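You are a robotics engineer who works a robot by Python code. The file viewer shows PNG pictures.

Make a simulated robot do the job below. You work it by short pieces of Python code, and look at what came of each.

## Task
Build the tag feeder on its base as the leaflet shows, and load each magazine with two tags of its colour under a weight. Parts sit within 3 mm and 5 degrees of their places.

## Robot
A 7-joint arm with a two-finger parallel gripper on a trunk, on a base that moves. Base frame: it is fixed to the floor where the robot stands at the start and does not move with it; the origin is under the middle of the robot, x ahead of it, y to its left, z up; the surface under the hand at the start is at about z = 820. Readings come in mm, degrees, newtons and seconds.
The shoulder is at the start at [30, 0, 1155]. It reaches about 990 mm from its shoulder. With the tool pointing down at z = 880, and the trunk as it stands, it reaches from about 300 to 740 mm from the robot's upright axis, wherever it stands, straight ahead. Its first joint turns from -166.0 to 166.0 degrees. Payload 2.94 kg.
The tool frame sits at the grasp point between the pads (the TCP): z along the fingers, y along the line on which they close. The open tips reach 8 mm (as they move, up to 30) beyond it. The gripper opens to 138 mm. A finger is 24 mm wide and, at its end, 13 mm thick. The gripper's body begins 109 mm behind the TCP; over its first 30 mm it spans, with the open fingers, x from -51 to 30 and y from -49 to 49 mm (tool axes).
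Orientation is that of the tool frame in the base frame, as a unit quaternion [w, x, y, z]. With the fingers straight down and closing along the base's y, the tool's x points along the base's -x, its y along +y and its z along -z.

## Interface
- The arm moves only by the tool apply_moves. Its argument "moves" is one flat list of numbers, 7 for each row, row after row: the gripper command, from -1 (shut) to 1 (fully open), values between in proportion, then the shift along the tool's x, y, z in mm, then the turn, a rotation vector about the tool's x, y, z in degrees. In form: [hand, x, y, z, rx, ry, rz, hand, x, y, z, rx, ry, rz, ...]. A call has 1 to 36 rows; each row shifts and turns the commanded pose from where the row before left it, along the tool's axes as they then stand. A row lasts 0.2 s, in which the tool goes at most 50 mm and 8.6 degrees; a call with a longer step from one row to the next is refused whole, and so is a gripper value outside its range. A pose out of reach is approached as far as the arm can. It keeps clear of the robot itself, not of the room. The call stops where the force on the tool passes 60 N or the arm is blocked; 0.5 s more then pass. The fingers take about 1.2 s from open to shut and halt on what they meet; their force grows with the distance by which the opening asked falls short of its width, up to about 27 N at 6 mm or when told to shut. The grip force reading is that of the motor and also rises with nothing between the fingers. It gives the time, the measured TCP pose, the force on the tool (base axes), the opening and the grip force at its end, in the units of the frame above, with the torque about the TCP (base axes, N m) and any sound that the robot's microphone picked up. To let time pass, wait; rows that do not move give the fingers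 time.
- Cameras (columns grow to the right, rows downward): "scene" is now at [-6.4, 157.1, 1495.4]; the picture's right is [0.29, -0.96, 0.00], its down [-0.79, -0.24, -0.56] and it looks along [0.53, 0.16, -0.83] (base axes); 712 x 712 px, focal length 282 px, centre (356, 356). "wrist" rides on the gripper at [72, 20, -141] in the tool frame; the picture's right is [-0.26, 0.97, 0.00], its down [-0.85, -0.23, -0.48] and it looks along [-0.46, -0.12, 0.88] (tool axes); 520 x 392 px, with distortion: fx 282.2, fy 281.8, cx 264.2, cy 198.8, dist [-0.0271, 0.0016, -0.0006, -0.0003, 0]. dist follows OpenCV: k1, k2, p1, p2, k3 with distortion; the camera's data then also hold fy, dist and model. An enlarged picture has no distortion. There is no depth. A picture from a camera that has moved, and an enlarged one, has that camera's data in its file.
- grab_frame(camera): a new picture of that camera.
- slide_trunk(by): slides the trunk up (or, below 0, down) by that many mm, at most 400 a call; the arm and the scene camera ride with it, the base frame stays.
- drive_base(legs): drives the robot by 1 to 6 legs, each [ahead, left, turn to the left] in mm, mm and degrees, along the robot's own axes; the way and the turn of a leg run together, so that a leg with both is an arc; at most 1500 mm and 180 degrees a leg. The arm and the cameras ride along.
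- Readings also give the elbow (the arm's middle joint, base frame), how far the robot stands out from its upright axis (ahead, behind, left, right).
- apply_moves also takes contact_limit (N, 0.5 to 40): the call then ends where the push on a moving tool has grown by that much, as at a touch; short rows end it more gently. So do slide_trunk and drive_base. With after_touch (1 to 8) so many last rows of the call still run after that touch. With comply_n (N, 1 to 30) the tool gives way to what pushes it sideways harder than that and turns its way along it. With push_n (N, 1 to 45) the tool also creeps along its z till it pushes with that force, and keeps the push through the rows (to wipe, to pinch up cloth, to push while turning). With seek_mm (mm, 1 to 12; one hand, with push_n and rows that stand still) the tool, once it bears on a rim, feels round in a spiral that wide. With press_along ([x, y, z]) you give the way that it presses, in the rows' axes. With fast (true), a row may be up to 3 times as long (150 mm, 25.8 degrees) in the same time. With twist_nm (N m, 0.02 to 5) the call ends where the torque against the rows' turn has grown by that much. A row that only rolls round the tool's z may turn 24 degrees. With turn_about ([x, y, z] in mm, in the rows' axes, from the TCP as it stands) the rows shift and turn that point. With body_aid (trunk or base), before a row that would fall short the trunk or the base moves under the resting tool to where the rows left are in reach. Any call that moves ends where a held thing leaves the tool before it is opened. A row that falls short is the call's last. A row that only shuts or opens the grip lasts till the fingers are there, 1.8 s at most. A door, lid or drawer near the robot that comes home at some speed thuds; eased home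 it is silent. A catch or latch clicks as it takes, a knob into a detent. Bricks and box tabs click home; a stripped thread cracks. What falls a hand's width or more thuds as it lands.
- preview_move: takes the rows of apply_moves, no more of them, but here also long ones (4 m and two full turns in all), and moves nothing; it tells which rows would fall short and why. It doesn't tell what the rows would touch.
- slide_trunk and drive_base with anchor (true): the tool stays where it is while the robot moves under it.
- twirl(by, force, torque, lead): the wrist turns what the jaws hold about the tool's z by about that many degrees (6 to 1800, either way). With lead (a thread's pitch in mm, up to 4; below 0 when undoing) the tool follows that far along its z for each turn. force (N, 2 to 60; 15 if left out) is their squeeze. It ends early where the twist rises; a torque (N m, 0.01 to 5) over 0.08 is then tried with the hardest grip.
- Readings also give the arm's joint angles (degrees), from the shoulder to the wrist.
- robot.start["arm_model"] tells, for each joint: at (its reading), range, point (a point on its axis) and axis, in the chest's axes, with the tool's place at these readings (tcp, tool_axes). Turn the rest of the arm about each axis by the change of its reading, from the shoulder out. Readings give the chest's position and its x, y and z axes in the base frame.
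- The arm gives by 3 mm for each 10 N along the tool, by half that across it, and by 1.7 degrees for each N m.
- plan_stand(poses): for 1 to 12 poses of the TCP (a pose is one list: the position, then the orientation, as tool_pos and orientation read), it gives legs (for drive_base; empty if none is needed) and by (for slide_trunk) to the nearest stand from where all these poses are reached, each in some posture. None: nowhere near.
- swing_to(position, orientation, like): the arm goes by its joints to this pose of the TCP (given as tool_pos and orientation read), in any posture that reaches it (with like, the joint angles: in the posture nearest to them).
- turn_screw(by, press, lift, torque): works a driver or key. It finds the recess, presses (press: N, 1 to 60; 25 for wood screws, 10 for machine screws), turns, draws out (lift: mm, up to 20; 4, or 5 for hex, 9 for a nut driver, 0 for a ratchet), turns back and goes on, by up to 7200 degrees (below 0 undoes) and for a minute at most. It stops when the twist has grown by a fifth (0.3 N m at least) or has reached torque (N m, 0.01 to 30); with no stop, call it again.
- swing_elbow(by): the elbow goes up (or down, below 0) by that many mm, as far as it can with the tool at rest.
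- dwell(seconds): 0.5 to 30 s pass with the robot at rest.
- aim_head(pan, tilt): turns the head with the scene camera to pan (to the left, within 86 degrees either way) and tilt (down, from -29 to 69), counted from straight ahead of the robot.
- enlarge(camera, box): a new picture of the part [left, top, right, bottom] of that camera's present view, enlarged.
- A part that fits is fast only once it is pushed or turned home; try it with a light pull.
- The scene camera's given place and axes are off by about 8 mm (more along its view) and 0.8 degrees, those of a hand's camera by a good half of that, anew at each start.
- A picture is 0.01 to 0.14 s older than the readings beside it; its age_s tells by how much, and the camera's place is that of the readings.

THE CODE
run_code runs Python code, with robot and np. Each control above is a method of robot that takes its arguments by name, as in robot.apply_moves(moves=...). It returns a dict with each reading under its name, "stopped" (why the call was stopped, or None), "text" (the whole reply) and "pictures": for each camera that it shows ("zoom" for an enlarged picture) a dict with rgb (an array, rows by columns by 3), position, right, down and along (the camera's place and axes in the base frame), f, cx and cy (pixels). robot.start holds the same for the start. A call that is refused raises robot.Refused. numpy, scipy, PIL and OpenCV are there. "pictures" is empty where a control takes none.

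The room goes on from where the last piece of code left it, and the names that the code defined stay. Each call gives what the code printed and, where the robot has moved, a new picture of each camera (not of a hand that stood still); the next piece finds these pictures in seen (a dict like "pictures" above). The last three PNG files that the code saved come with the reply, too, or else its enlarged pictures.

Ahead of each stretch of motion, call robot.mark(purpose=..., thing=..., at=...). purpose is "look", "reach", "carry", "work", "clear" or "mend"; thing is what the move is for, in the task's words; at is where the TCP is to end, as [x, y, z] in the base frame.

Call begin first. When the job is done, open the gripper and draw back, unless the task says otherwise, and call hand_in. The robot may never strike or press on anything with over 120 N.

Request:
begin()

```text
The code runs in /workdir/runs/start0.
time_s: 0.0
tool_pos: [60.2, 428.2, 1079.1]
orientation: [-0.001, 0.0, 1.0, 0.001]
ft_force: [-0.1, 0.7, 0.6]
torque: [-0.01, 0.0, 0.01]
width: 138.2
grip_force: 0.1
joint angles: [-42.8, 18.0, 51.1, 108.1, -15.9, 61.3, 100.3]
elbow: [108.8, 108.7, 1492.0]
trunk travel left (down, up): [-375.0, 79.0]
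robot x, y, heading: [1.0, 1.1, -0.1]
stands out: [283.0, 283.0, 521.0, 283.0]
chest position: [-0.9, -0.3, 1154.0]
chest axes: [[1.0, 0.0, 0.0], [0.0, 1.0, 0.0], [0.0, 0.0, 1.0]]
head pan, tilt: [16.7, 56.1]
at 0 s; pictures: scene, wrist
```

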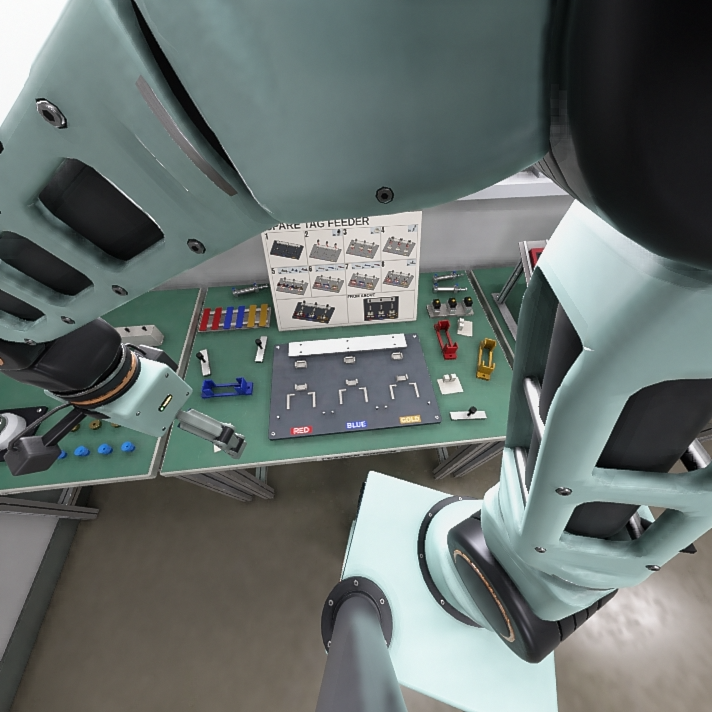

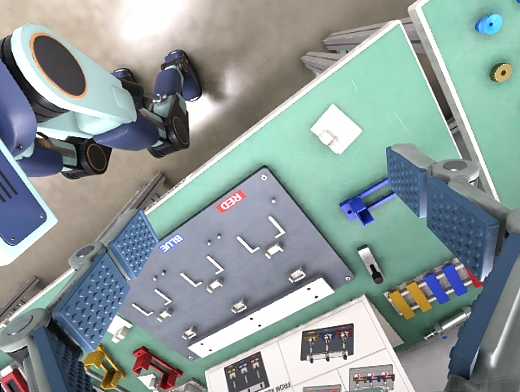

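```python
from PIL import Image
import cv2, json
print(robot.start.keys())
for k,v in robot.start.items():
    if k not in('pictures','text'): print(k, v)
for c,p in robot.start['pictures'].items():
    print(c,{k:v for k,v in p.items() if k!='rgb'})
def zoom(cam,box,name):
    r=robot.enlarge(camera=cam,box=box)
    p=r['pictures']['zoom']
    Image.fromarray(p['rgb']).save(name)
    return p
z1=zoom('scene',[255,200,435,340],'z1.png')
print({k:v for k,v in z1.items() if k!='rgb'}, z1['rgb'].shape)
z2=zoom('scene',[260,315,450,455],'z2.png')
```

```text
dict_keys(['stopped', 'text', 'time_s', 'tool_pos', 'orientation', 'ft_force', 'torque', 'width', 'grip_force', 'joint angles', 'elbow', 'trunk travel left (down, up)', 'robot x, y, heading', 'stands out', 'chest position', 'chest axes', 'head pan, tilt', 'pictures', 'arm_model'])
stopped None
time_s 0.0
tool_pos [60.2, 428.2, 1079.1]
orientation [-0.001, 0.0, 1.0, 0.001]
ft_force [-0.1, 0.7, 0.6]
torque [-0.01, 0.0, 0.01]
width 138.2
grip_force 0.1
joint angles [-42.8, 18.0, 51.1, 108.1, -15.9, 61.3, 100.3]
elbow [108.8, 108.7, 1492.0]
trunk travel left (down, up) [-375.0, 79.0]
robot x, y, heading [1.0, 1.1, -0.1]
stands out [283.0, 283.0, 521.0, 283.0]
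chest position [-0.9, -0.3, 1154.0]
chest axes [[1.0, 0.0, 0.0], [0.0, 1.0, 0.0], [0.0, 0.0, 1.0]]
head pan, tilt [16.7, 56.1]
arm_model {'at': [-42.83, 17.98, 51.12, 108.13, -15.89, 61.31, 100.33], 'range': [[-164.0, 164.0], [-84.0, 118.0], [-147.0, 147.0], [2.0, 147.0], [-164.0, 164.0], [-115.0, 115.0], [-172.0, 172.0]], 'point': [[30.0, 0.0, -140.0], [30.0, 0.0, 0.0], [54.4, 22.7, 102.7], [108.4, 109.0, 335.8], [97.1, 222.8, 310.9], [59.7, 428.2, 196.6], [59.7, 428.2, 126.6]], 'axis': [[0.0, 0.0, -1.0], [-0.6799, 0.7333, 0.0], [0.2264, 0.2099, 0.9512], [-0.9697, -0.043, 0.2403], [-0.1573, 0.863, -0.4801], [-0.9838, -0.1792, 0.0001], [-0.0001, 0.0, -1.0]], 'slides': [False, False, False, False, False, False, False], 'tcp': [59.7, 428.2, -75.4], 'tool_axes': [[-1.0, 0.0001, 0.0001], [0.0001, 1.0, 0.0], [-0.0001, 0.0, -1.0]]}
scene {'position': array([  -6.4,  157.1, 1495.4]), 'right': array([ 0.2874, -0.9578,  0.    ]), 'down': array([-0.7947, -0.2385, -0.5582]), 'along': array([ 0.5346,  0.1604, -0.8297]), 'f': 281.9, 'cx': 356.0, 'cy': 356.0, 'age_s': 0.037}
wrist {'position': array([ -12.9,  447.4, 1220.2]), 'right': array([ 0.2606,  0.9655, -0.0014]), 'down': array([ 0.8493, -0.2286,  0.4758]), 'along': array([ 0.4591, -0.1252, -0.8796]), 'f': 282.2, 'cx': 264.2, 'cy': 198.8, 'fy': 281.8, 'dist': array([-0.0271,  0.0016, -0.0006, -0.0003,  0.    ]), 'model': 'radial', 'age_s': 0.029}
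{'position': array([  -6.4,  157.1, 1495.4]), 'right': array([ 0.2874, -0.9578,  0.    ]), 'down': array([-0.7947, -0.2385, -0.5582]), 'along': array([ 0.5346,  0.1604, -0.8297]), 'f': 1115.1, 'cx': 399.5, 'cy': 696.2, 'age_s': 0.037} (712, 712, 3)
at 0 s; pictures: z1.png, z2.png
```

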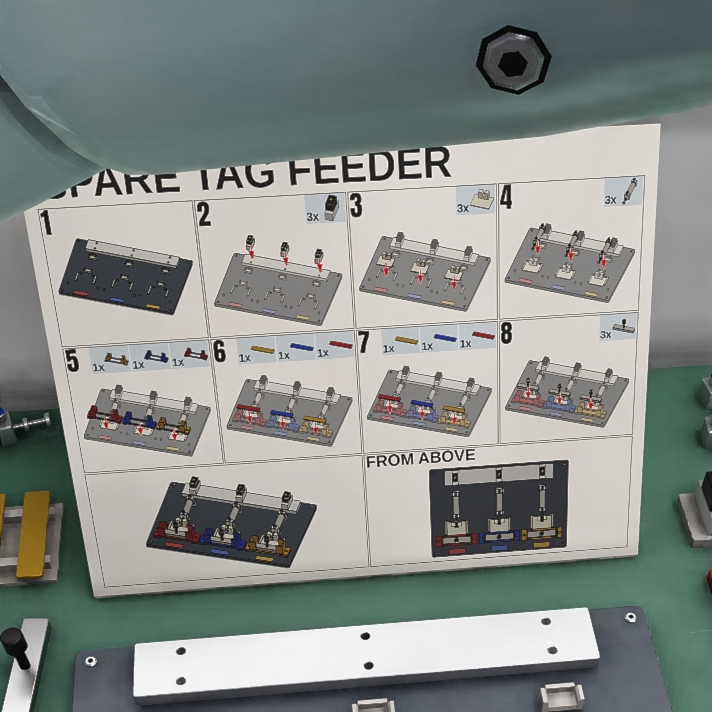

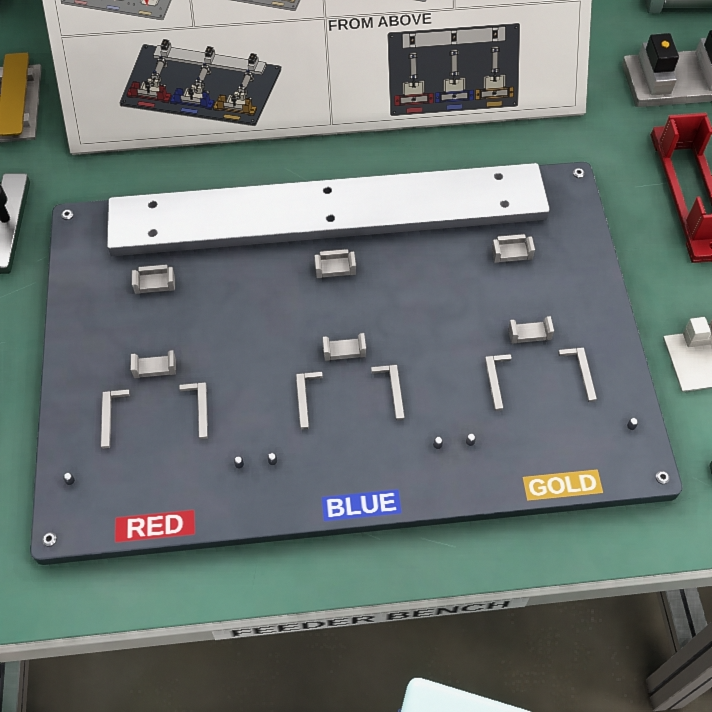

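```python
def up(p,name,s=1.5):
    im=Image.fromarray(p['rgb']); im.resize((int(im.width*s),int(im.height*s)),Image.LANCZOS).save(name)
def zoom(cam,box,name,s=1.0):
    r=robot.enlarge(camera=cam,box=box)
    p=r['pictures']['zoom']
    up(p,name,s)
    return p
za=zoom('scene',[300,222,385,307],'z1.png',1.5)
zb=zoom('scene',[345,220,425,300],'z2.png',1.5)
zc=zoom('scene',[265,255,350,340],'z3.png',1.5)
```

```text
at 0 s; pictures: z1.png, z2.png, z3.png
```

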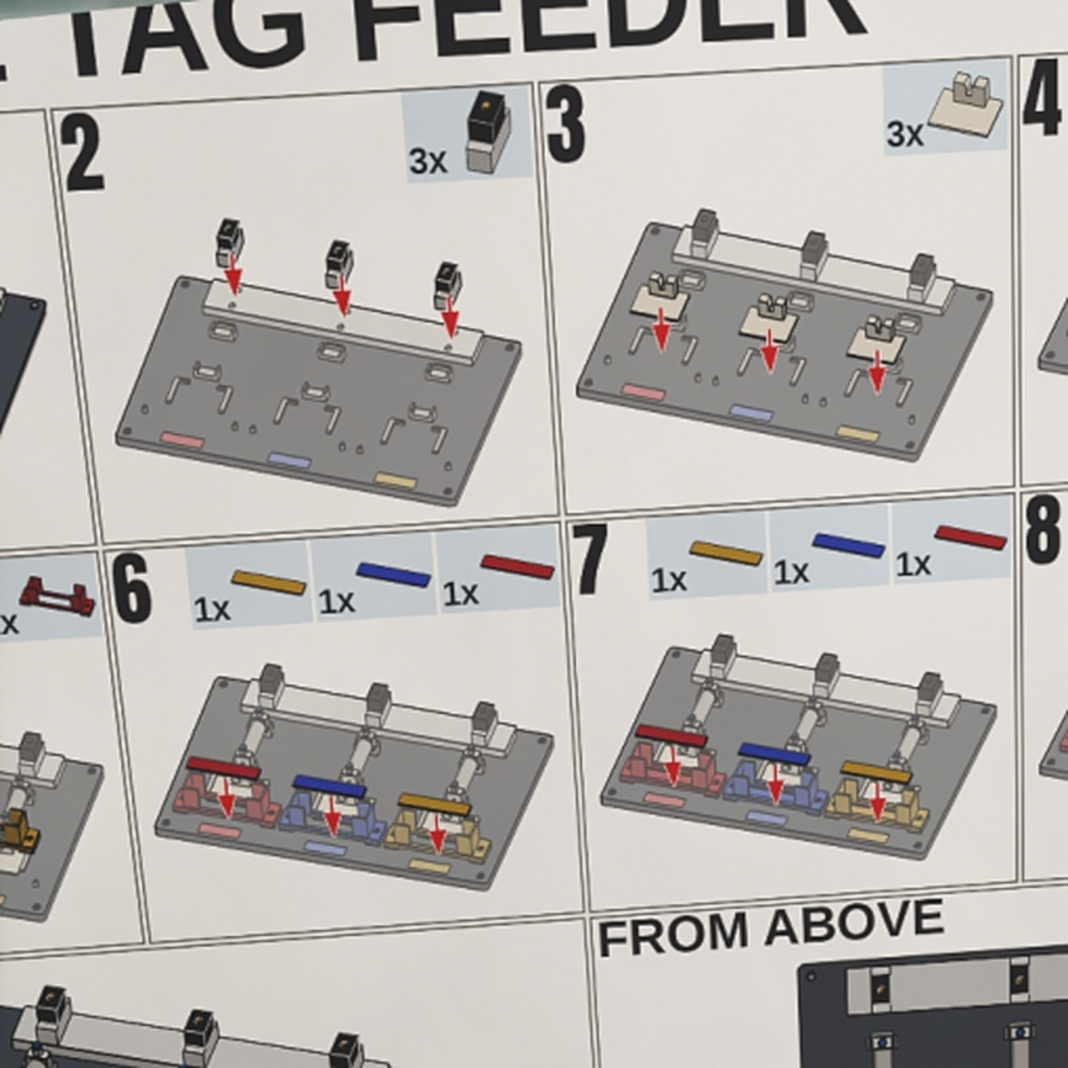

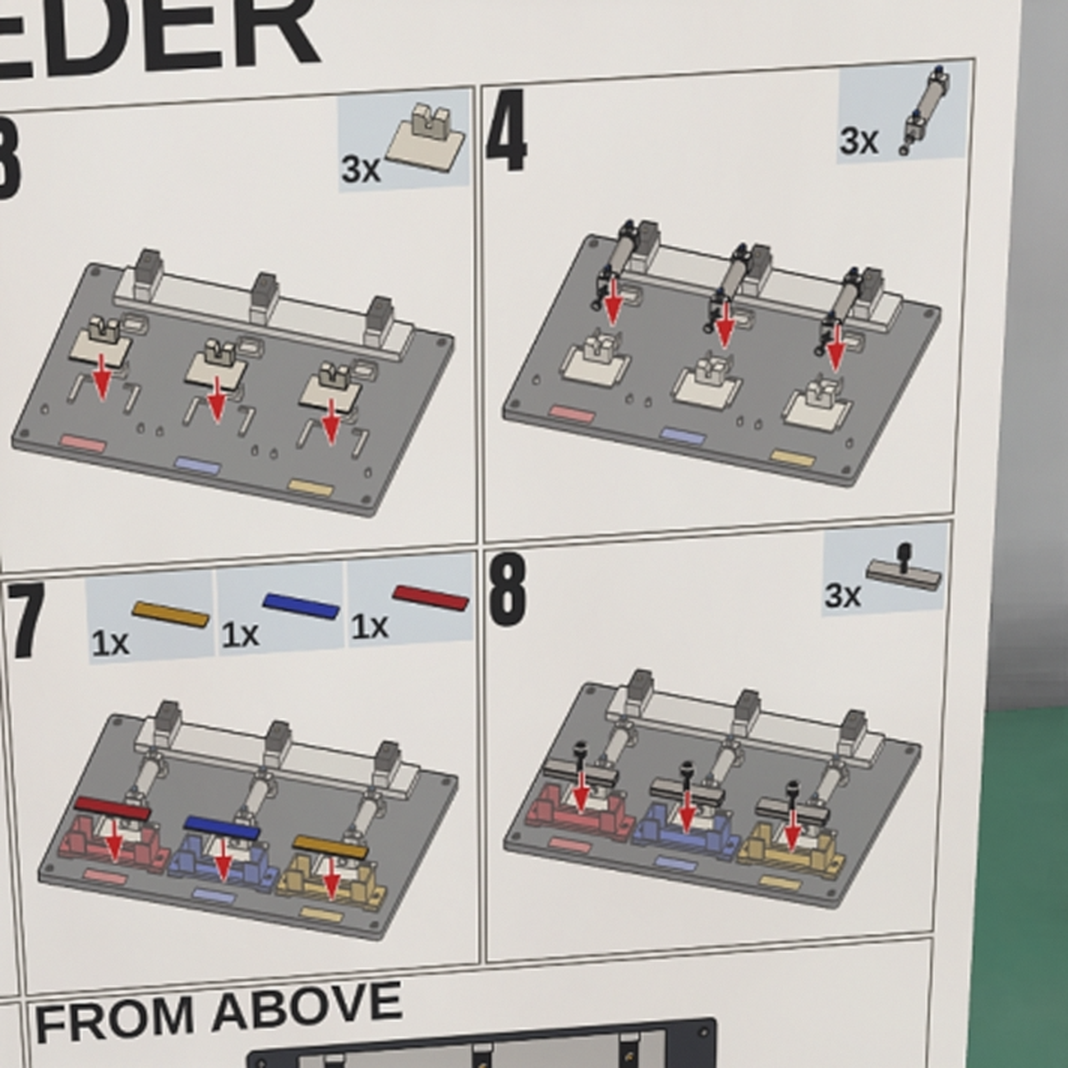

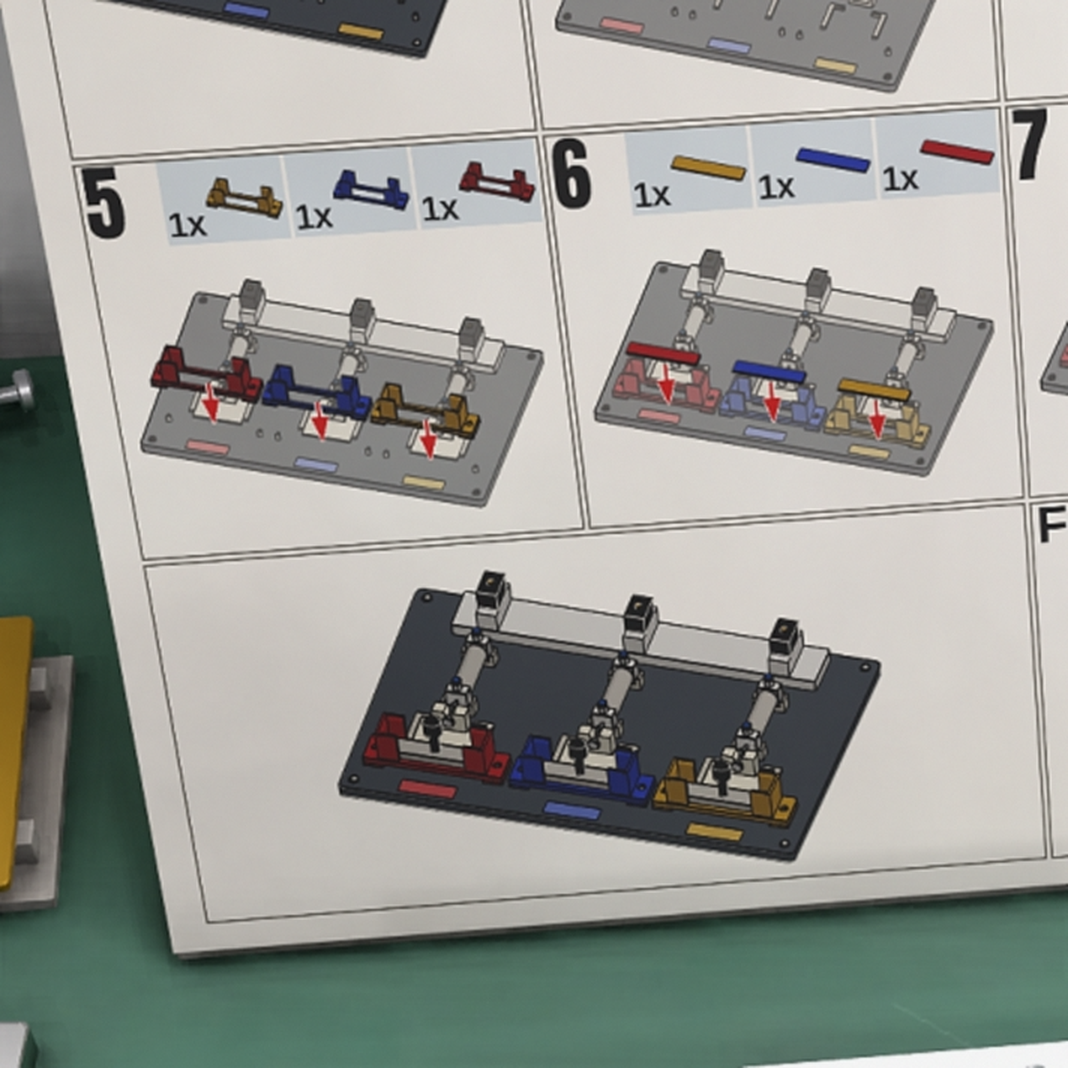

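```python
za=zoom('scene',[355,285,410,330],'z1.png',1.5)
zb=zoom('scene',[410,255,520,365],'z2.png',1.5)
zc=zoom('scene',[410,320,520,430],'z3.png',1.5)
```

```text
at 0 s; pictures: z1.png, z2.png, z3.png
```

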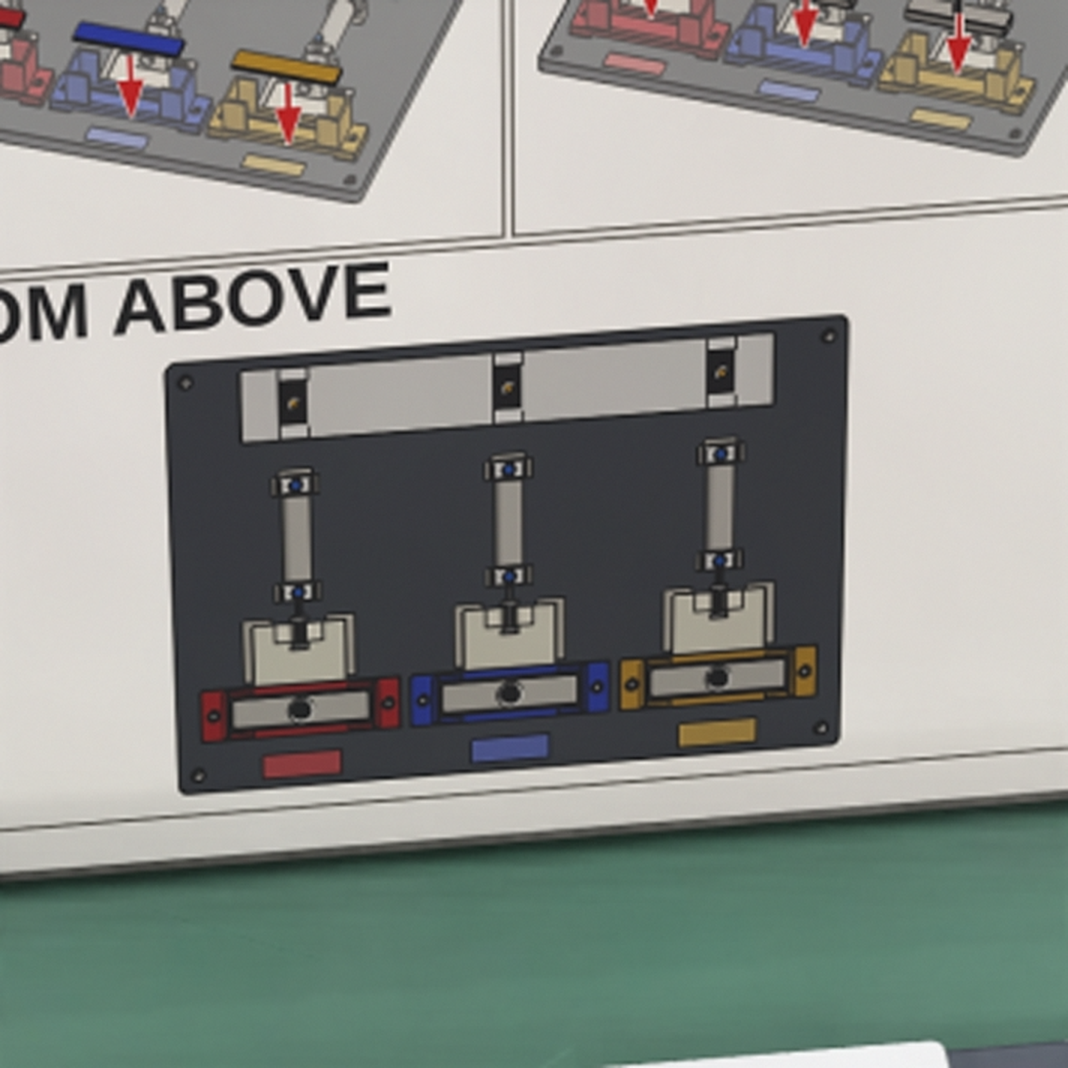

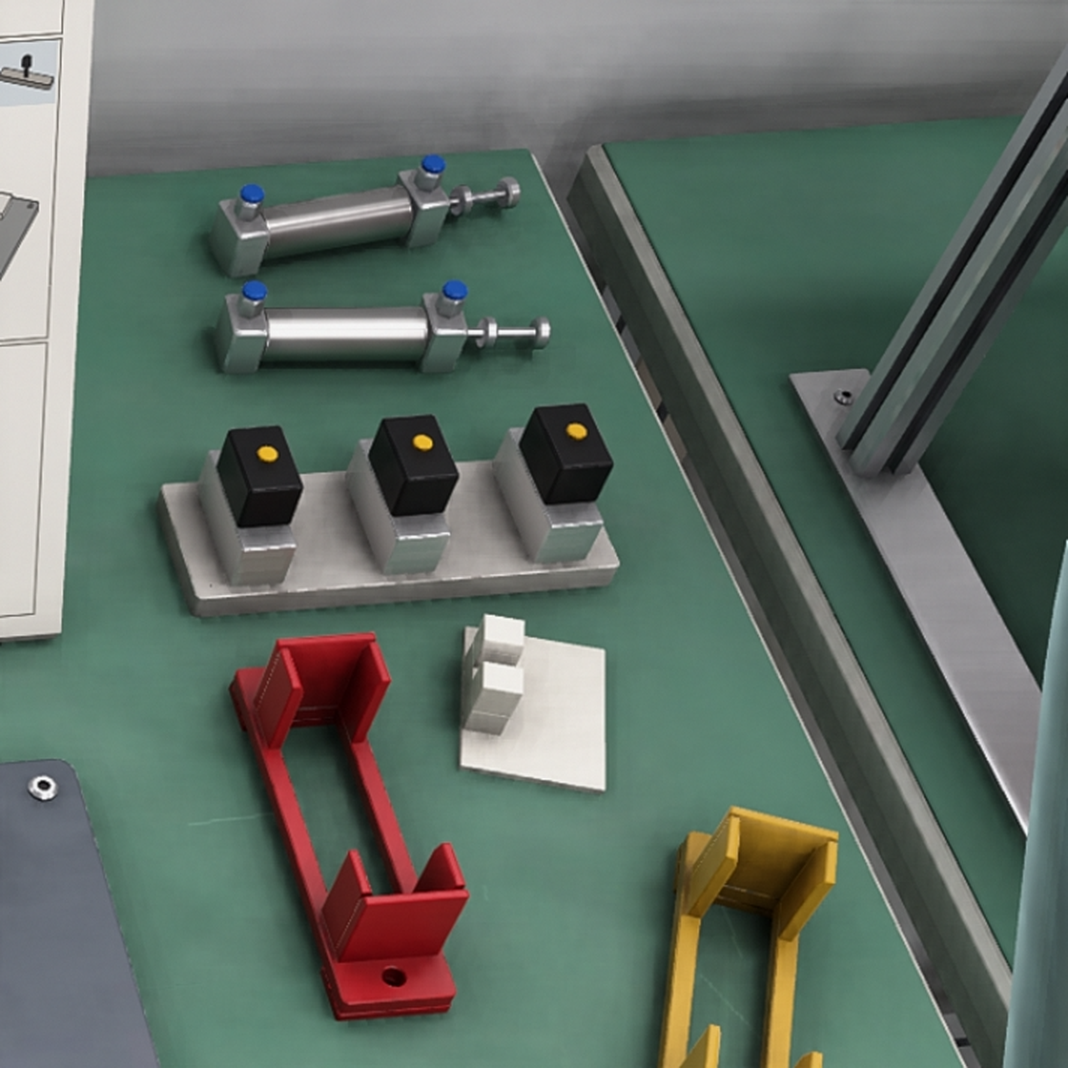

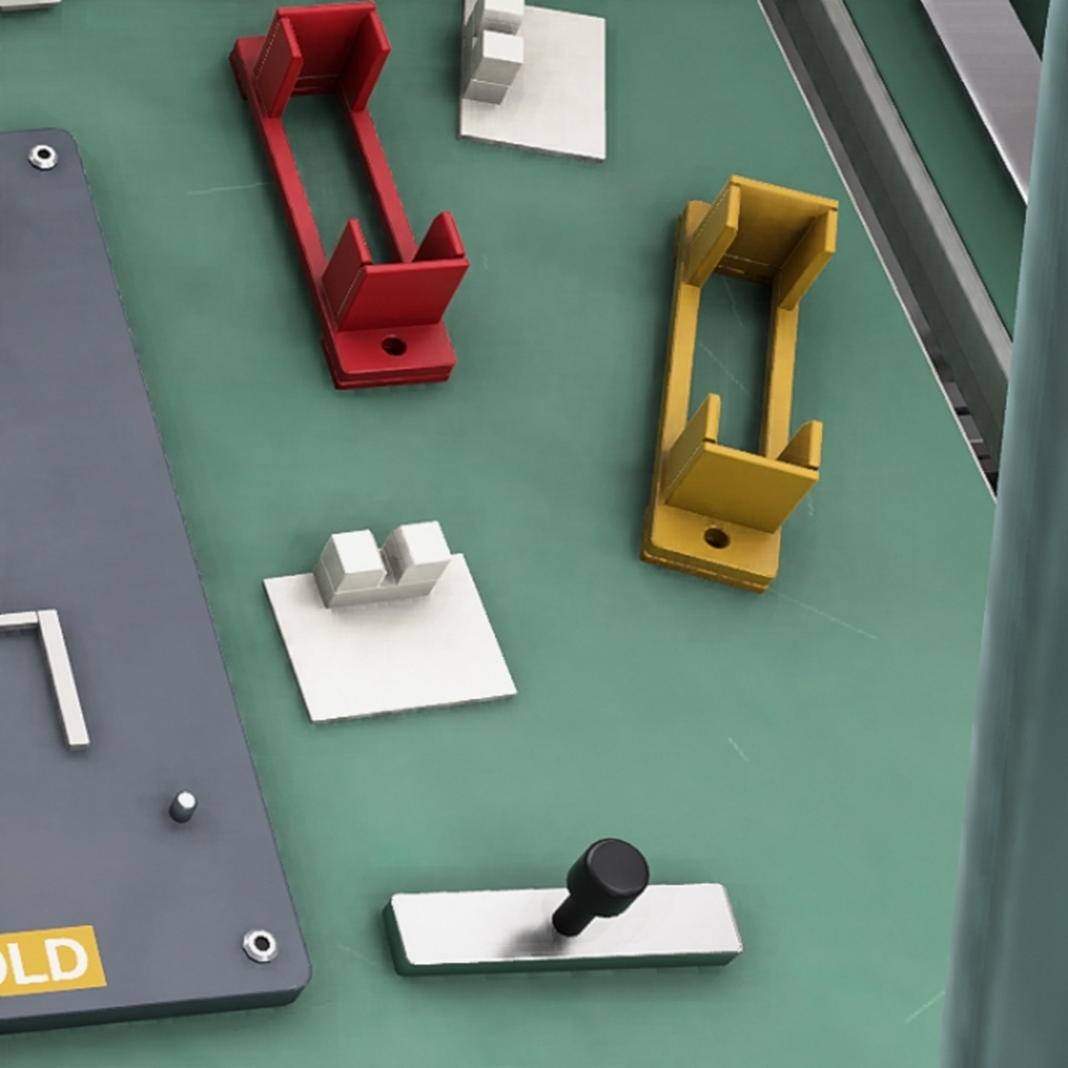

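```python
zd=zoom('scene',[185,270,285,370],'z1.png',1.5)
ze=zoom('scene',[170,340,290,460],'z2.png',1.5)
zf=zoom('wrist',[290,80,500,360],'z3.png',1.5)
```

```text
at 0 s; pictures: z1.png, z2.png, z3.png
```

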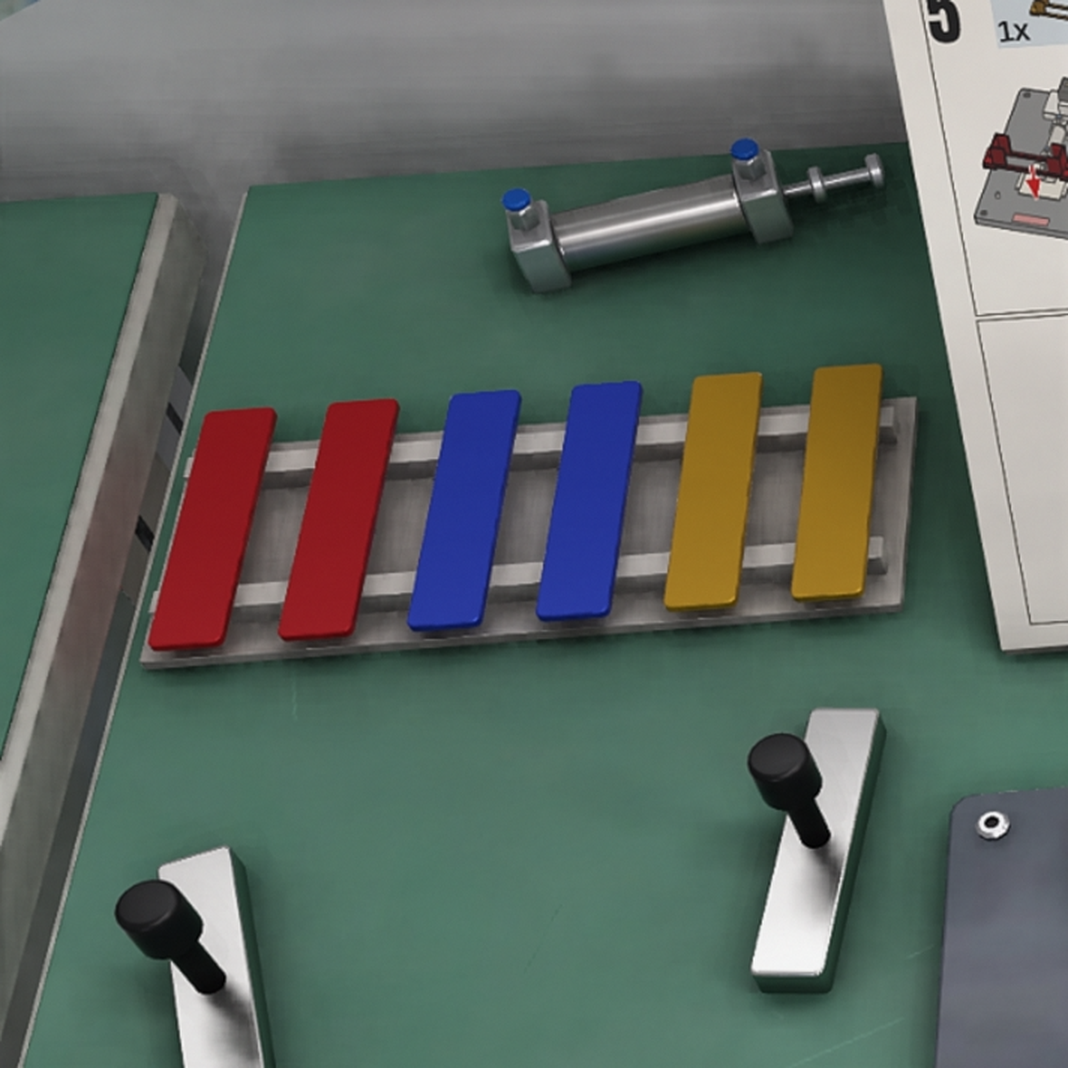

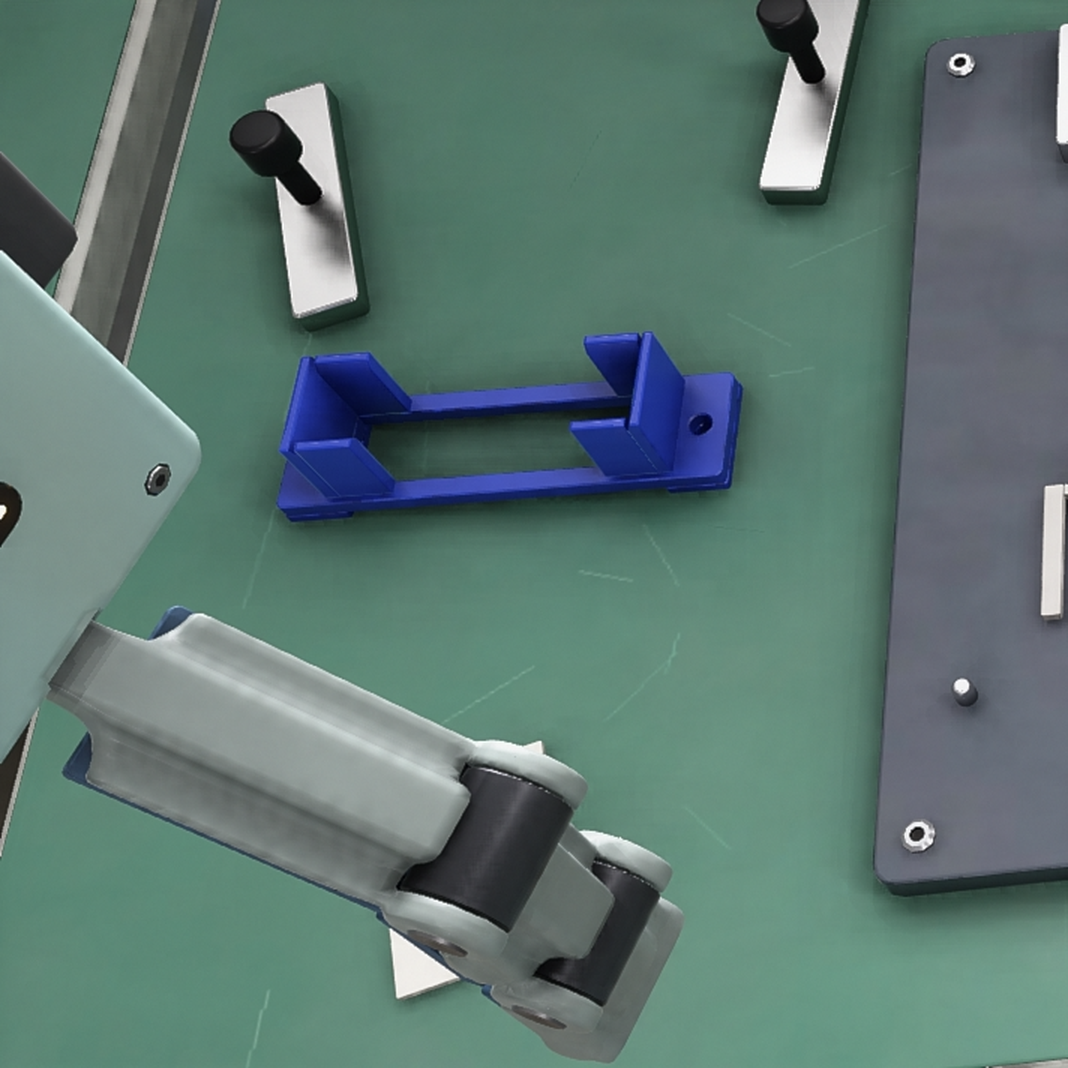

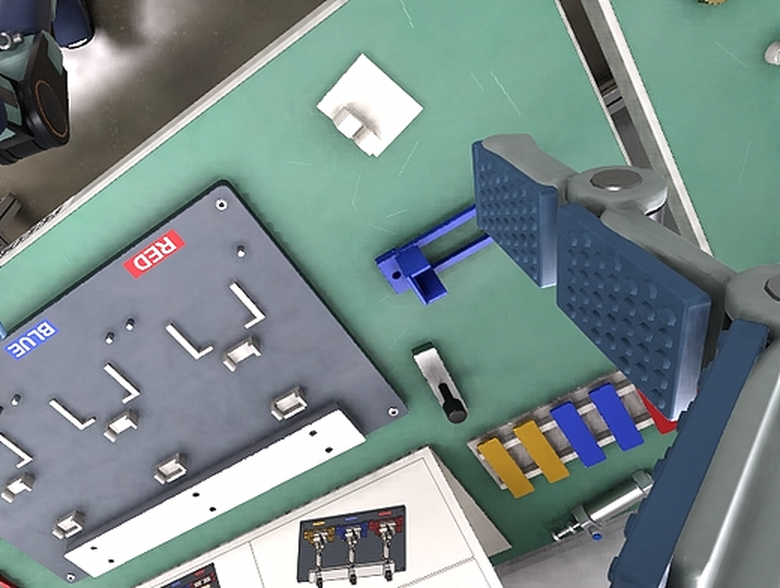

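```python
from scipy.spatial.transform import Rotation as Rot
from scipy.optimize import least_squares
np.set_printoptions(precision=2,suppress=True,linewidth=160)
def camR(p): return np.array([p['right'],p['down'],p['along']]).T
def ray(p,u,v):
    if 'dist' in p and p.get('dist') is not None:
        K=np.array([[p['f'],0,p['cx']],[0,p.get('fy',p['f']),p['cy']],[0,0,1.]])
        x,y=cv2.undistortPoints(np.array([[[u,v]]],float),K,np.array(p['dist'],float))[0,0]
    else:
        x=(u-p['cx'])/p['f']; y=(v-p['cy'])/p.get('fy',p['f'])
    d=camR(p)@np.array([x,y,1.]); return np.array(p['position'],float),d/np.linalg.norm(d)
def bp(p,u,v,z):
    o,d=ray(p,u,v); return o+d*(z-o[2])/d[2]
def proj(p,X):
    X=np.atleast_2d(np.array(X,float)); c=(X-p['position'])@camR(p)
    x=c[:,0]/c[:,2]; y=c[:,1]/c[:,2]
    if 'dist' in p and p.get('dist') is not None:
        k1,k2,p1,p2,k3=p['dist']; r2=x*x+y*y; s=1+k1*r2+k2*r2**2+k3*r2**3
        x,y=x*s+2*p1*x*y+p2*(r2+2*x*x), y*s+p1*(r2+2*y*y)+2*p2*x*y
    return np.stack([x*p['f']+p['cx'],y*p.get('fy',p['f'])+p['cy']],1)
def tri(obs):
    A=np.zeros((3,3));b=np.zeros(3);R=[]
    for p,u,v in obs:
        o,d=ray(p,u,v);M=np.eye(3)-np.outer(d,d);A+=M;b+=M@o;R.append((o,M))
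    X=np.linalg.solve(A,b);return X,[round(float(np.linalg.norm(M@(X-o))),2) for o,M in R]
S0=robot.start['pictures']['scene'];W0=robot.start['pictures']['wrist']
Z2=z2
print('corner screws')
for n,(a,b) in {'FL':((49,539),(221.5,205)),'BL':((67,214),(393,411)),'BR':((578.5,173),(70,577))}.items():
    print(n,tri([(Z2,*a),(zf,b[0]/1.5,b[1]/1.5)]))
for n,a in {'FL':(49,539),'BL':(67,214),'BR':(578.5,173),'FR':(663,477)}.items(): print(n,bp(Z2,*a,830))
for n,a in {'valves':(451,311),'cylR1':(447,277),'cylR2':(447,290),'magR':(446,343),'magG':(486,360),'pushR1':(465,328),'pushR2':(450,385),'wR':(468,415),'cylL':(249,291),'tagR':(205,319),'tagG':(264,315),'wL1':(261,350),'wL2':(205,364),'magB':(227,388),'leafL':(279,331),'leafR':(416,320),'edgeL':(160,475),'edgeR':(500,437),'backL':(208,287),'backR':(465,270)}.items(): print(n,bp(S0,*a,825))
print('pushL',bp(W0,336,128,823))
```

```text
corner screws
FL (array([145.11, 403.39, 852.39]), [0.81, 0.81])
BL (array([369.71, 496.35, 855.74]), [2.23, 2.23])
BR (array([519.19, 138.84, 853.42]), [2.1, 2.1])
FL [149.59 411.57 830.  ]
BL [386.91 512.12 830.  ]
BR [540.79 139.25 830.  ]
FR [304.46  40.65 830.  ]
valves [680.04  44.58 825.  ]
cylR1 [840.06  75.5  825.  ]
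cylR2 [773.74  67.96 825.  ]
magR [546.46  45.04 825.  ]
magG [518.53 -70.75 825.  ]
pushR1 [621.06  -4.17 825.  ]
pushR2 [408.24  18.42 825.  ]
wR [335.31 -34.17 825.  ]
cylL [575.79 710.78 825.  ]
tagR [423.4  781.69 825.  ]
tagG [491.92 611.79 825.  ]
wL1 [366.3  557.34 825.  ]
wL2 [277.53 685.69 825.  ]
magB [228.47 586.2  825.  ]
leafL [446.07 537.9  825.  ]
leafR [609.94 145.61 825.  ]
edgeL [ -6.84 613.75 825.  ]
edgeR [ 300.37 -111.98  825.  ]
backL [552.92 855.13 825.  ]
backR [896.57  17.63 825.  ]
pushL [110.89 518.47 823.  ]
at 0 s; pictures: none, as the robot has not moved
```

```python
import time
zg=zoom('wrist',[0,0,300,300],'z1.png',1.5)
zh=zoom('scene',[280,400,600,712],'z2.png',1.2)
def Rdown(yaw):
    # yaw: heading of the tool's -x axis in the base frame
    return Rot.from_euler('z',yaw,degrees=True)*Rot.from_quat([0,1,0,0])
def q_of(R): x,y,z,w=R.as_quat(); return [float(w),float(x),float(y),float(z)]
def R_of(q): return Rot.from_quat([q[1],q[2],q[3],q[0]])
def pose(p,yaw): return list(map(float,p))+q_of(Rdown(yaw))
for name,ps in {'valves':[pose([670,70,900],23),pose([670,20,900],23),pose([400,460,900],23)],'cylR':[pose([820,75,870],-67)],'cylR+':[pose([820,75,870],113)],'cylL':[pose([560,700,870],-67)],'tags':[pose([415,770,880],23),pose([190,360,880],-67),pose([300,110,880],-67)]}.items():
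    try:
        r=robot.plan_stand(poses=ps); print(name,r['text'])
    except Exception as e: print(name,e)
```

```text
valves legs: [[75.0, 0.0, 0.0], [0.0, 0.0, 15.0]]
by: 0.0
cylR legs: [[225.0, 150.0, 0.0], [0.0, 0.0, 30.0]]
by: -300.0
cylR+ legs: [[225.0, 150.0, 0.0], [0.0, 0.0, 30.0]]
by: -300.0
cylL legs: [[225.0, 300.0, 0.0], [0.0, 0.0, 60.0]]
by: -300.0
tags legs: [[150.0, 225.0, 0.0], [0.0, 0.0, 15.0]]
by: -300.0
at 0 s; pictures: scene, wrist, z1.png, z2.png
```

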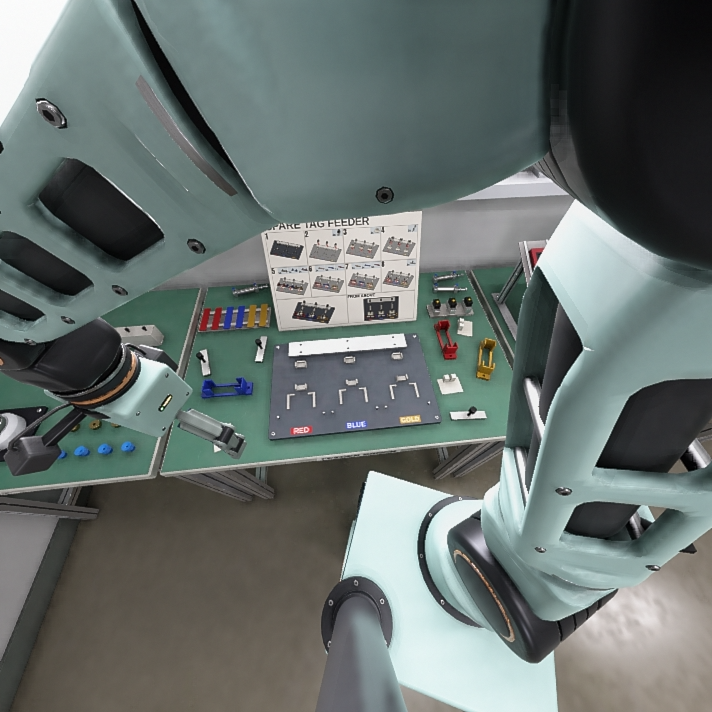

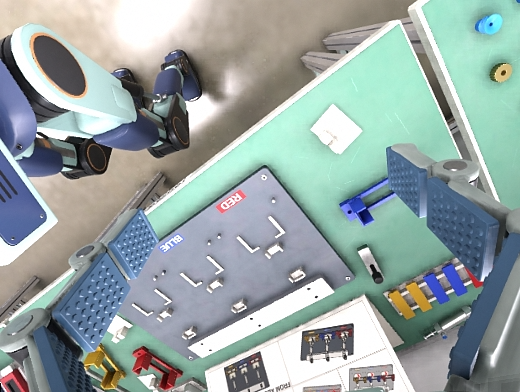

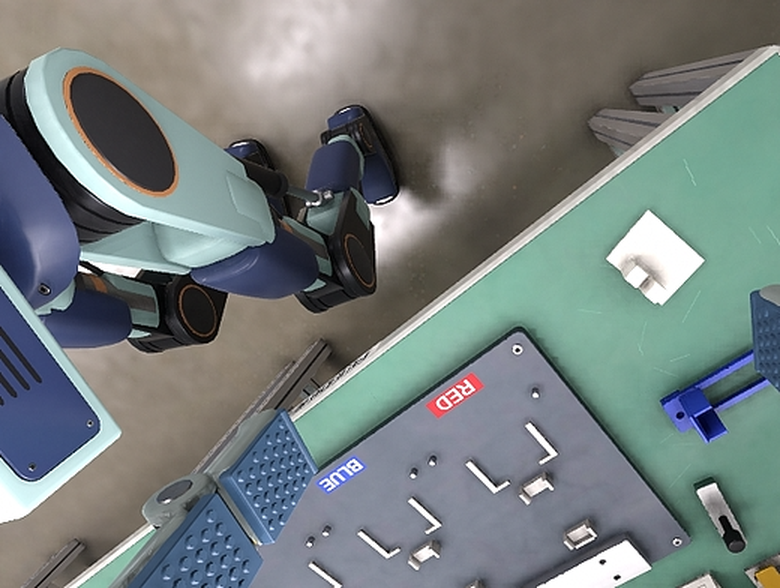

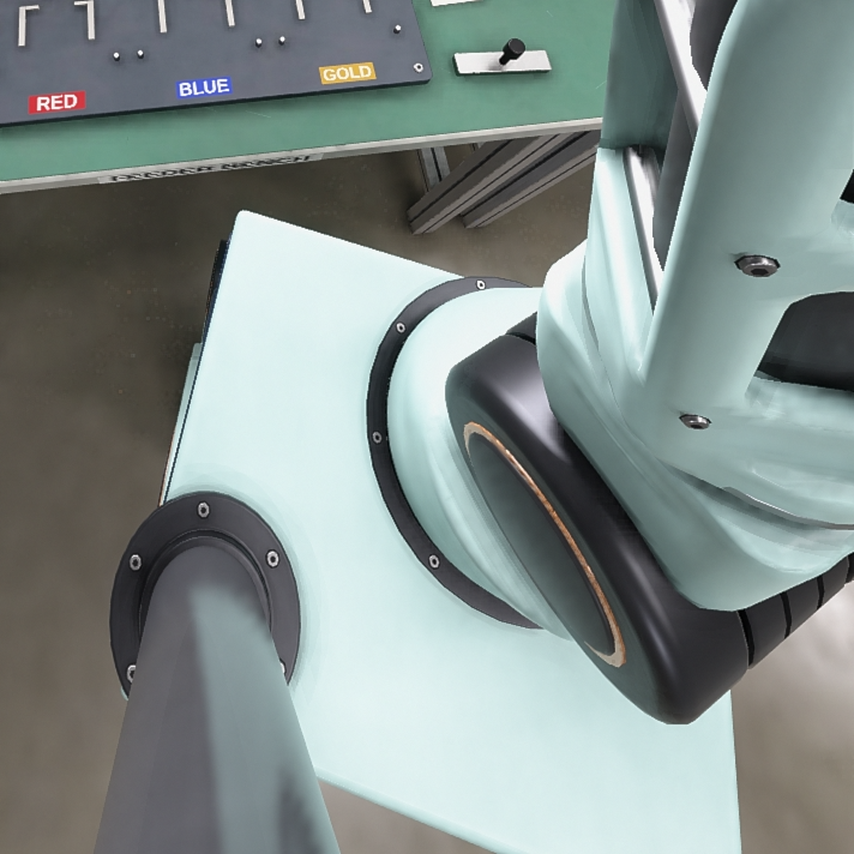

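```python
TH=22.5
def uv2xy(u,v,th=None):
    t=np.radians(TH if th is None else th); return np.array([u*np.cos(t)-v*np.sin(t),u*np.sin(t)+v*np.cos(t)])
def xy2uv(p,th=None):
    t=np.radians(TH if th is None else th); return np.array([p[0]*np.cos(t)+p[1]*np.sin(t),-p[0]*np.sin(t)+p[1]*np.cos(t)])
state=dict(robot.start)
def rel_row(p0,R0,p1,R1,g):
    d=R0.inv().apply(np.array(p1,float)-p0); r=np.degrees((R0.inv()*R1).as_rotvec())
    return [float(g)]+[float(x) for x in d]+[float(x) for x in r]
def preview(wps,st=None):
    st=st or state
    p=np.array(st['tool_pos']);R=R_of(st['orientation']);rows=[]
    for p1,R1 in wps:
        rows+=rel_row(p,R,p1,R1,1);p=np.array(p1,float);R=R1
    return robot.preview_move(moves=rows)['text']
zt=835
pts={'valve_r':((468,305),zt+50),'valve_l':((437,305),zt+50),'cylR1':((445,277.5),zt+10),'cylR2':((445.5,290),zt+10),'magR':((446,343),zt+10),'magG':((486,360),zt+10),'pushR1':((462,324),zt+15),'pushR2':((449,378),zt+15),'wR':((472,410),zt+35),'cylL':((246,291),zt+10),'tagR':((205,319),zt+15),'tagG':((264,315),zt+15),'wL1':((258,342),zt+35),'wL2':((199,356),zt+35),'magB':((227,388),zt+10),'leafL':((279,331),zt),'leafR':((416,320),zt),'edgeL':((160,475),zt),'edgeR':((500,437),zt),'backL':((208,287),zt),'backR':((465,270),zt),'manL':((300.5,348),zt+20),'manR':((393.5,340),zt+20),'pinsB':((354.5,410),zt+15),'pinsR':((301,415),zt+15),'pinsG':((407,405),zt+15)}
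UV={}
for n,(a,z) in pts.items():
    UV[n]=xy2uv(bp(S0,*a,z));print(n,UV[n])
# reach along straight ahead / sideways
for r in (240,270,300,720,740,760):
    print(r,preview([([300,300,1050],Rdown(0)),([max(r,400),0,1000],Rdown(0)),([r,0,885],Rdown(0))]))
```

```text
valve_r [ 610.82 -243.43]
valve_l [ 620.12 -151.79]
cylR1 [ 780.82 -232.29]
cylR2 [ 720.86 -217.02]
magR [ 508.14 -158.11]
magG [ 440.11 -251.52]
pushR1 [ 568.79 -222.97]
pushR2 [ 392.36 -131.83]
wR [ 291.64 -152.7 ]
cylL [782.59 437.54]
tagR [666.59 544.78]
tagG [664.94 368.42]
wL1 [546.59 370.08]
wL2 [515.17 522.73]
magB [424.03 445.01]
leafL [609.55 323.59]
leafR [610.8  -95.21]
edgeL [225.95 563.35]
edgeR [ 231.97 -212.94]
backL [826.38 572.01]
backR [ 823.42 -319.74]
manL [525.23 255.47]
manR [526.63  -7.68]
pinsB [328.25 123.44]
pinsR [328.47 253.45]
pinsG [328.27  -6.89]
240 would fall short: row 3 (row 3: joint 4 at its end (1 is at the shoulder); short by 69.0 mm and 0.0 degrees; the last pose is in reach with the trunk moved by -200.0 mm; with body_aid the robot looks for a place from which the rows are in reach)
270 would fall short: row 3 (row 3: joint 4 at its end (1 is at the shoulder); short by 38.0 mm and 0.0 degrees; the last pose is in reach with the trunk moved by -150.0 mm; with body_aid the robot looks for a place from which the rows are in reach)
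300 every row is in reach
720 every row is in reach
740 would fall short: row 2 (row 2: the arm is stretched; short by 5.0 mm and 0.0 degrees; another posture of the arm reaches the last pose; with body_aid the robot looks for a place from which the rows are in reach)
760 would fall short: row 2, 3 (row 2: the arm is stretched; short by 31.0 mm and 0.0 degrees; no clear posture reaches the last pose from here; it does with the base 100.0 mm ahead and 0.0 to the left; it does with the tool turned by [0.0, -15.0, 0.0] degrees about the base axes; with body_aid the robot looks for a place from which the rows are in reach)
at 0 s; pictures: scene, wrist
```

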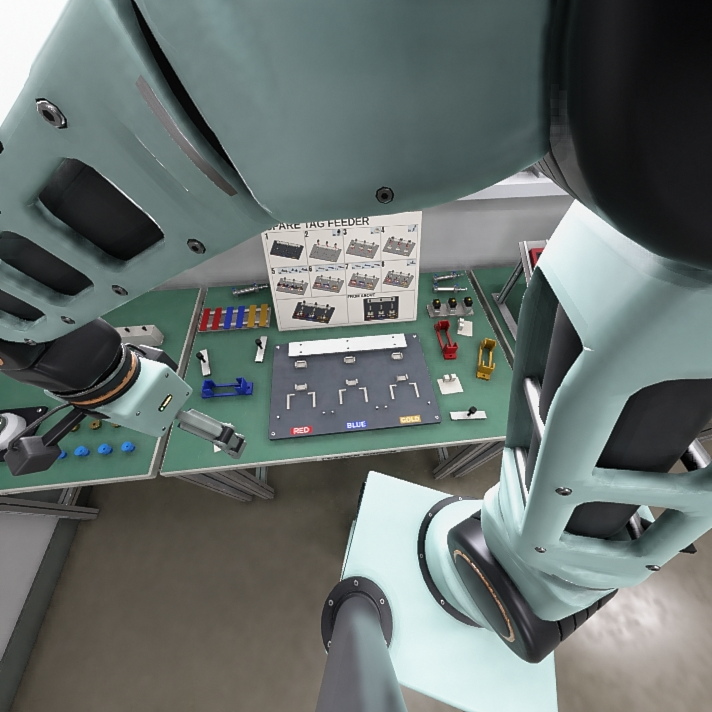

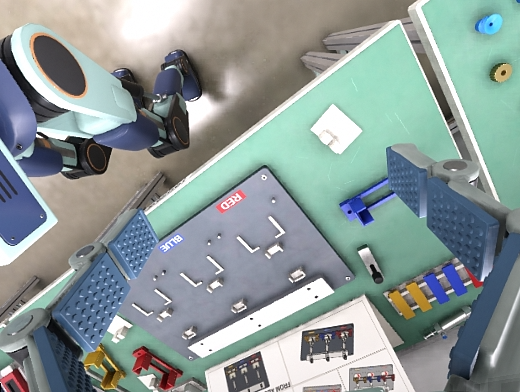

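```python
from scipy.spatial.transform import Slerp
def ray_at_v(p,u,v,V):
    o,d=ray(p,u,v);ov=xy2uv(o)[1];dv=xy2uv(d)[1];X=o+d*(V-ov)/dv;return np.r_[xy2uv(X),X[2]]
print('leaf top right',ray_at_v(z1,660,124,-95.2),'bottom',ray_at_v(z1,638,555,-95.2))
print('leaf left',ray_at_v(z1,25,207,323.6),'bottom',ray_at_v(z1,95,597,323.6))
def P(u,v,z): return np.r_[uv2xy(u,v),z]
def gcmd(w): return float(np.clip(w/138*2-1,-1,1))
def make_path(p0,R0,g0,wps,vmax=42,wmax=7.5,acc=14,vend=6,vstart=8):
    # wps: list of (pos,R,grip,blend)
    pts=[np.array(p0,float)]+[np.array(w[0],float) for w in wps]
    Rs=[R0]+[w[1] for w in wps]; gs=[g0]+[w[2] for w in wps]; bl=[0]+[w[3] if len(w)>3 else 40 for w in wps]
    n=len(pts); L=[np.linalg.norm(pts[i+1]-pts[i]) for i in range(n-1)]
    sl=Slerp(np.arange(n),Rot.concatenate(Rs))
    T=np.linspace(0,n-1,(n-1)*200+1); X=np.stack([np.interp(T,np.arange(n),[p[k] for p in pts]) for k in range(3)],1)
    for i in range(1,n-1):
        if bl[i]<=0 or L[i-1]<1e-6 or L[i]<1e-6: continue
        a=min(bl[i]/L[i-1],0.5 if i>1 else 0.9); b=min(bl[i]/L[i],0.5 if i<n-2 else 0.9)
        A=pts[i]+(pts[i-1]-pts[i])*a;B=pts[i]+(pts[i+1]-pts[i])*b
        m=(T>=i-a)&(T<=i+b); tt=T[m]; s=np.where(tt<i,0.5*(tt-(i-a))/a,0.5+0.5*(tt-i)/b)[:,None]
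        X[m]=(1-s)**2*A+2*s*(1-s)*pts[i]+s**2*B
    RR=sl(T); G=np.interp(T,np.arange(n),gs)
    dl=np.linalg.norm(np.diff(X,axis=0),axis=1); da=np.degrees((RR[:-1].inv()*RR[1:]).magnitude())
    ds=np.maximum(np.maximum(dl,da*vmax/wmax),1e-6); S=np.r_[0,np.cumsum(ds)]
    v=np.minimum(vmax,np.minimum(np.sqrt(vstart**2+2*acc*S),np.sqrt(vend**2+2*acc*0.7*(S[-1]-S))))
    tm=np.r_[0,np.cumsum(ds/(0.5*(v[1:]+v[:-1])))]
    N=max(1,int(np.ceil(tm[-1]))); tk=np.interp(np.linspace(0,tm[-1],N+1)[1:],tm,T); tk[-1]=n-1
    return [(np.array([np.interp(t,T,X[:,k]) for k in range(3)]),sl([t])[0],float(np.interp(t,T,G))) for t in tk]
cmd={'p':np.array(state['tool_pos']),'R':R_of(state['orientation']),'g':1.0}
LOG=[]
def rows_of(path):
    p,R=cmd['p'],cmd['R'];rows=[]
    for p1,R1,g in path:
        rows+=rel_row(p,R,p1,R1,g);p,R=p1,R1
    return rows
def yaw_of(R):
    x=-R.apply([1,0,0]);return np.degrees(np.arctan2(x[1],x[0]))
def report(r):
    R=R_of(r['orientation']);p=np.array(r['tool_pos'])
    print('t',r['time_s'],'uvz',np.r_[xy2uv(p),p[2]],'yaw',round(yaw_of(R)-TH,2),'err',p-cmd['p'],np.degrees((R*cmd['R'].inv()).as_rotvec()),'F',r['ft_force'],'T',r['torque'],'w',r['width'],'gf',r['grip_force'],'stop',r['stopped'])
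    print('   joints',r['joint angles'],'elbow',r['elbow'],'chest',r['chest position'],{k:v for k,v in r.items() if k not in robot.start})
def run_path(path,**kw):
    global state
    for i in range(0,len(path),36):
        part=path[i:i+36]
        r=robot.apply_moves(moves=rows_of(part),**kw)
        state=r;LOG.append(r)
        cmd.update(p=part[-1][0].copy(),R=part[-1][1],g=part[-1][2])
        report(r)
        if r['stopped']:
            cmd.update(p=np.array(r['tool_pos']),R=R_of(r['orientation']));break
    return r
def go(wps,vmax=42,wmax=7.5,acc=14,vend=6,check=True,**kw):
    path=make_path(cmd['p'],cmd['R'],cmd['g'],wps,vmax,wmax,acc,vend)
    if check:
        t=robot.preview_move(moves=rows_of(path[:36]))['text']
        if 'every row' not in t: raise Exception(t)
    return run_path(path,**kw)
def RD(y): return Rdown(TH+y)
print(preview([(P(350,190,1040),RD(0)),(P(490,-60,1010),RD(0)),(P(600,-240,960),RD(0)),(P(612,-243,900),RD(0))]))
```

```text
leaf top right [ 753.23  -95.2  1097.86] bottom [608.03 -95.2  836.75]
leaf left [ 749.07  323.6  1068.26] bottom [610.04 323.6  834.77]
every row is in reach
at 0 s; pictures: scene, wrist
```

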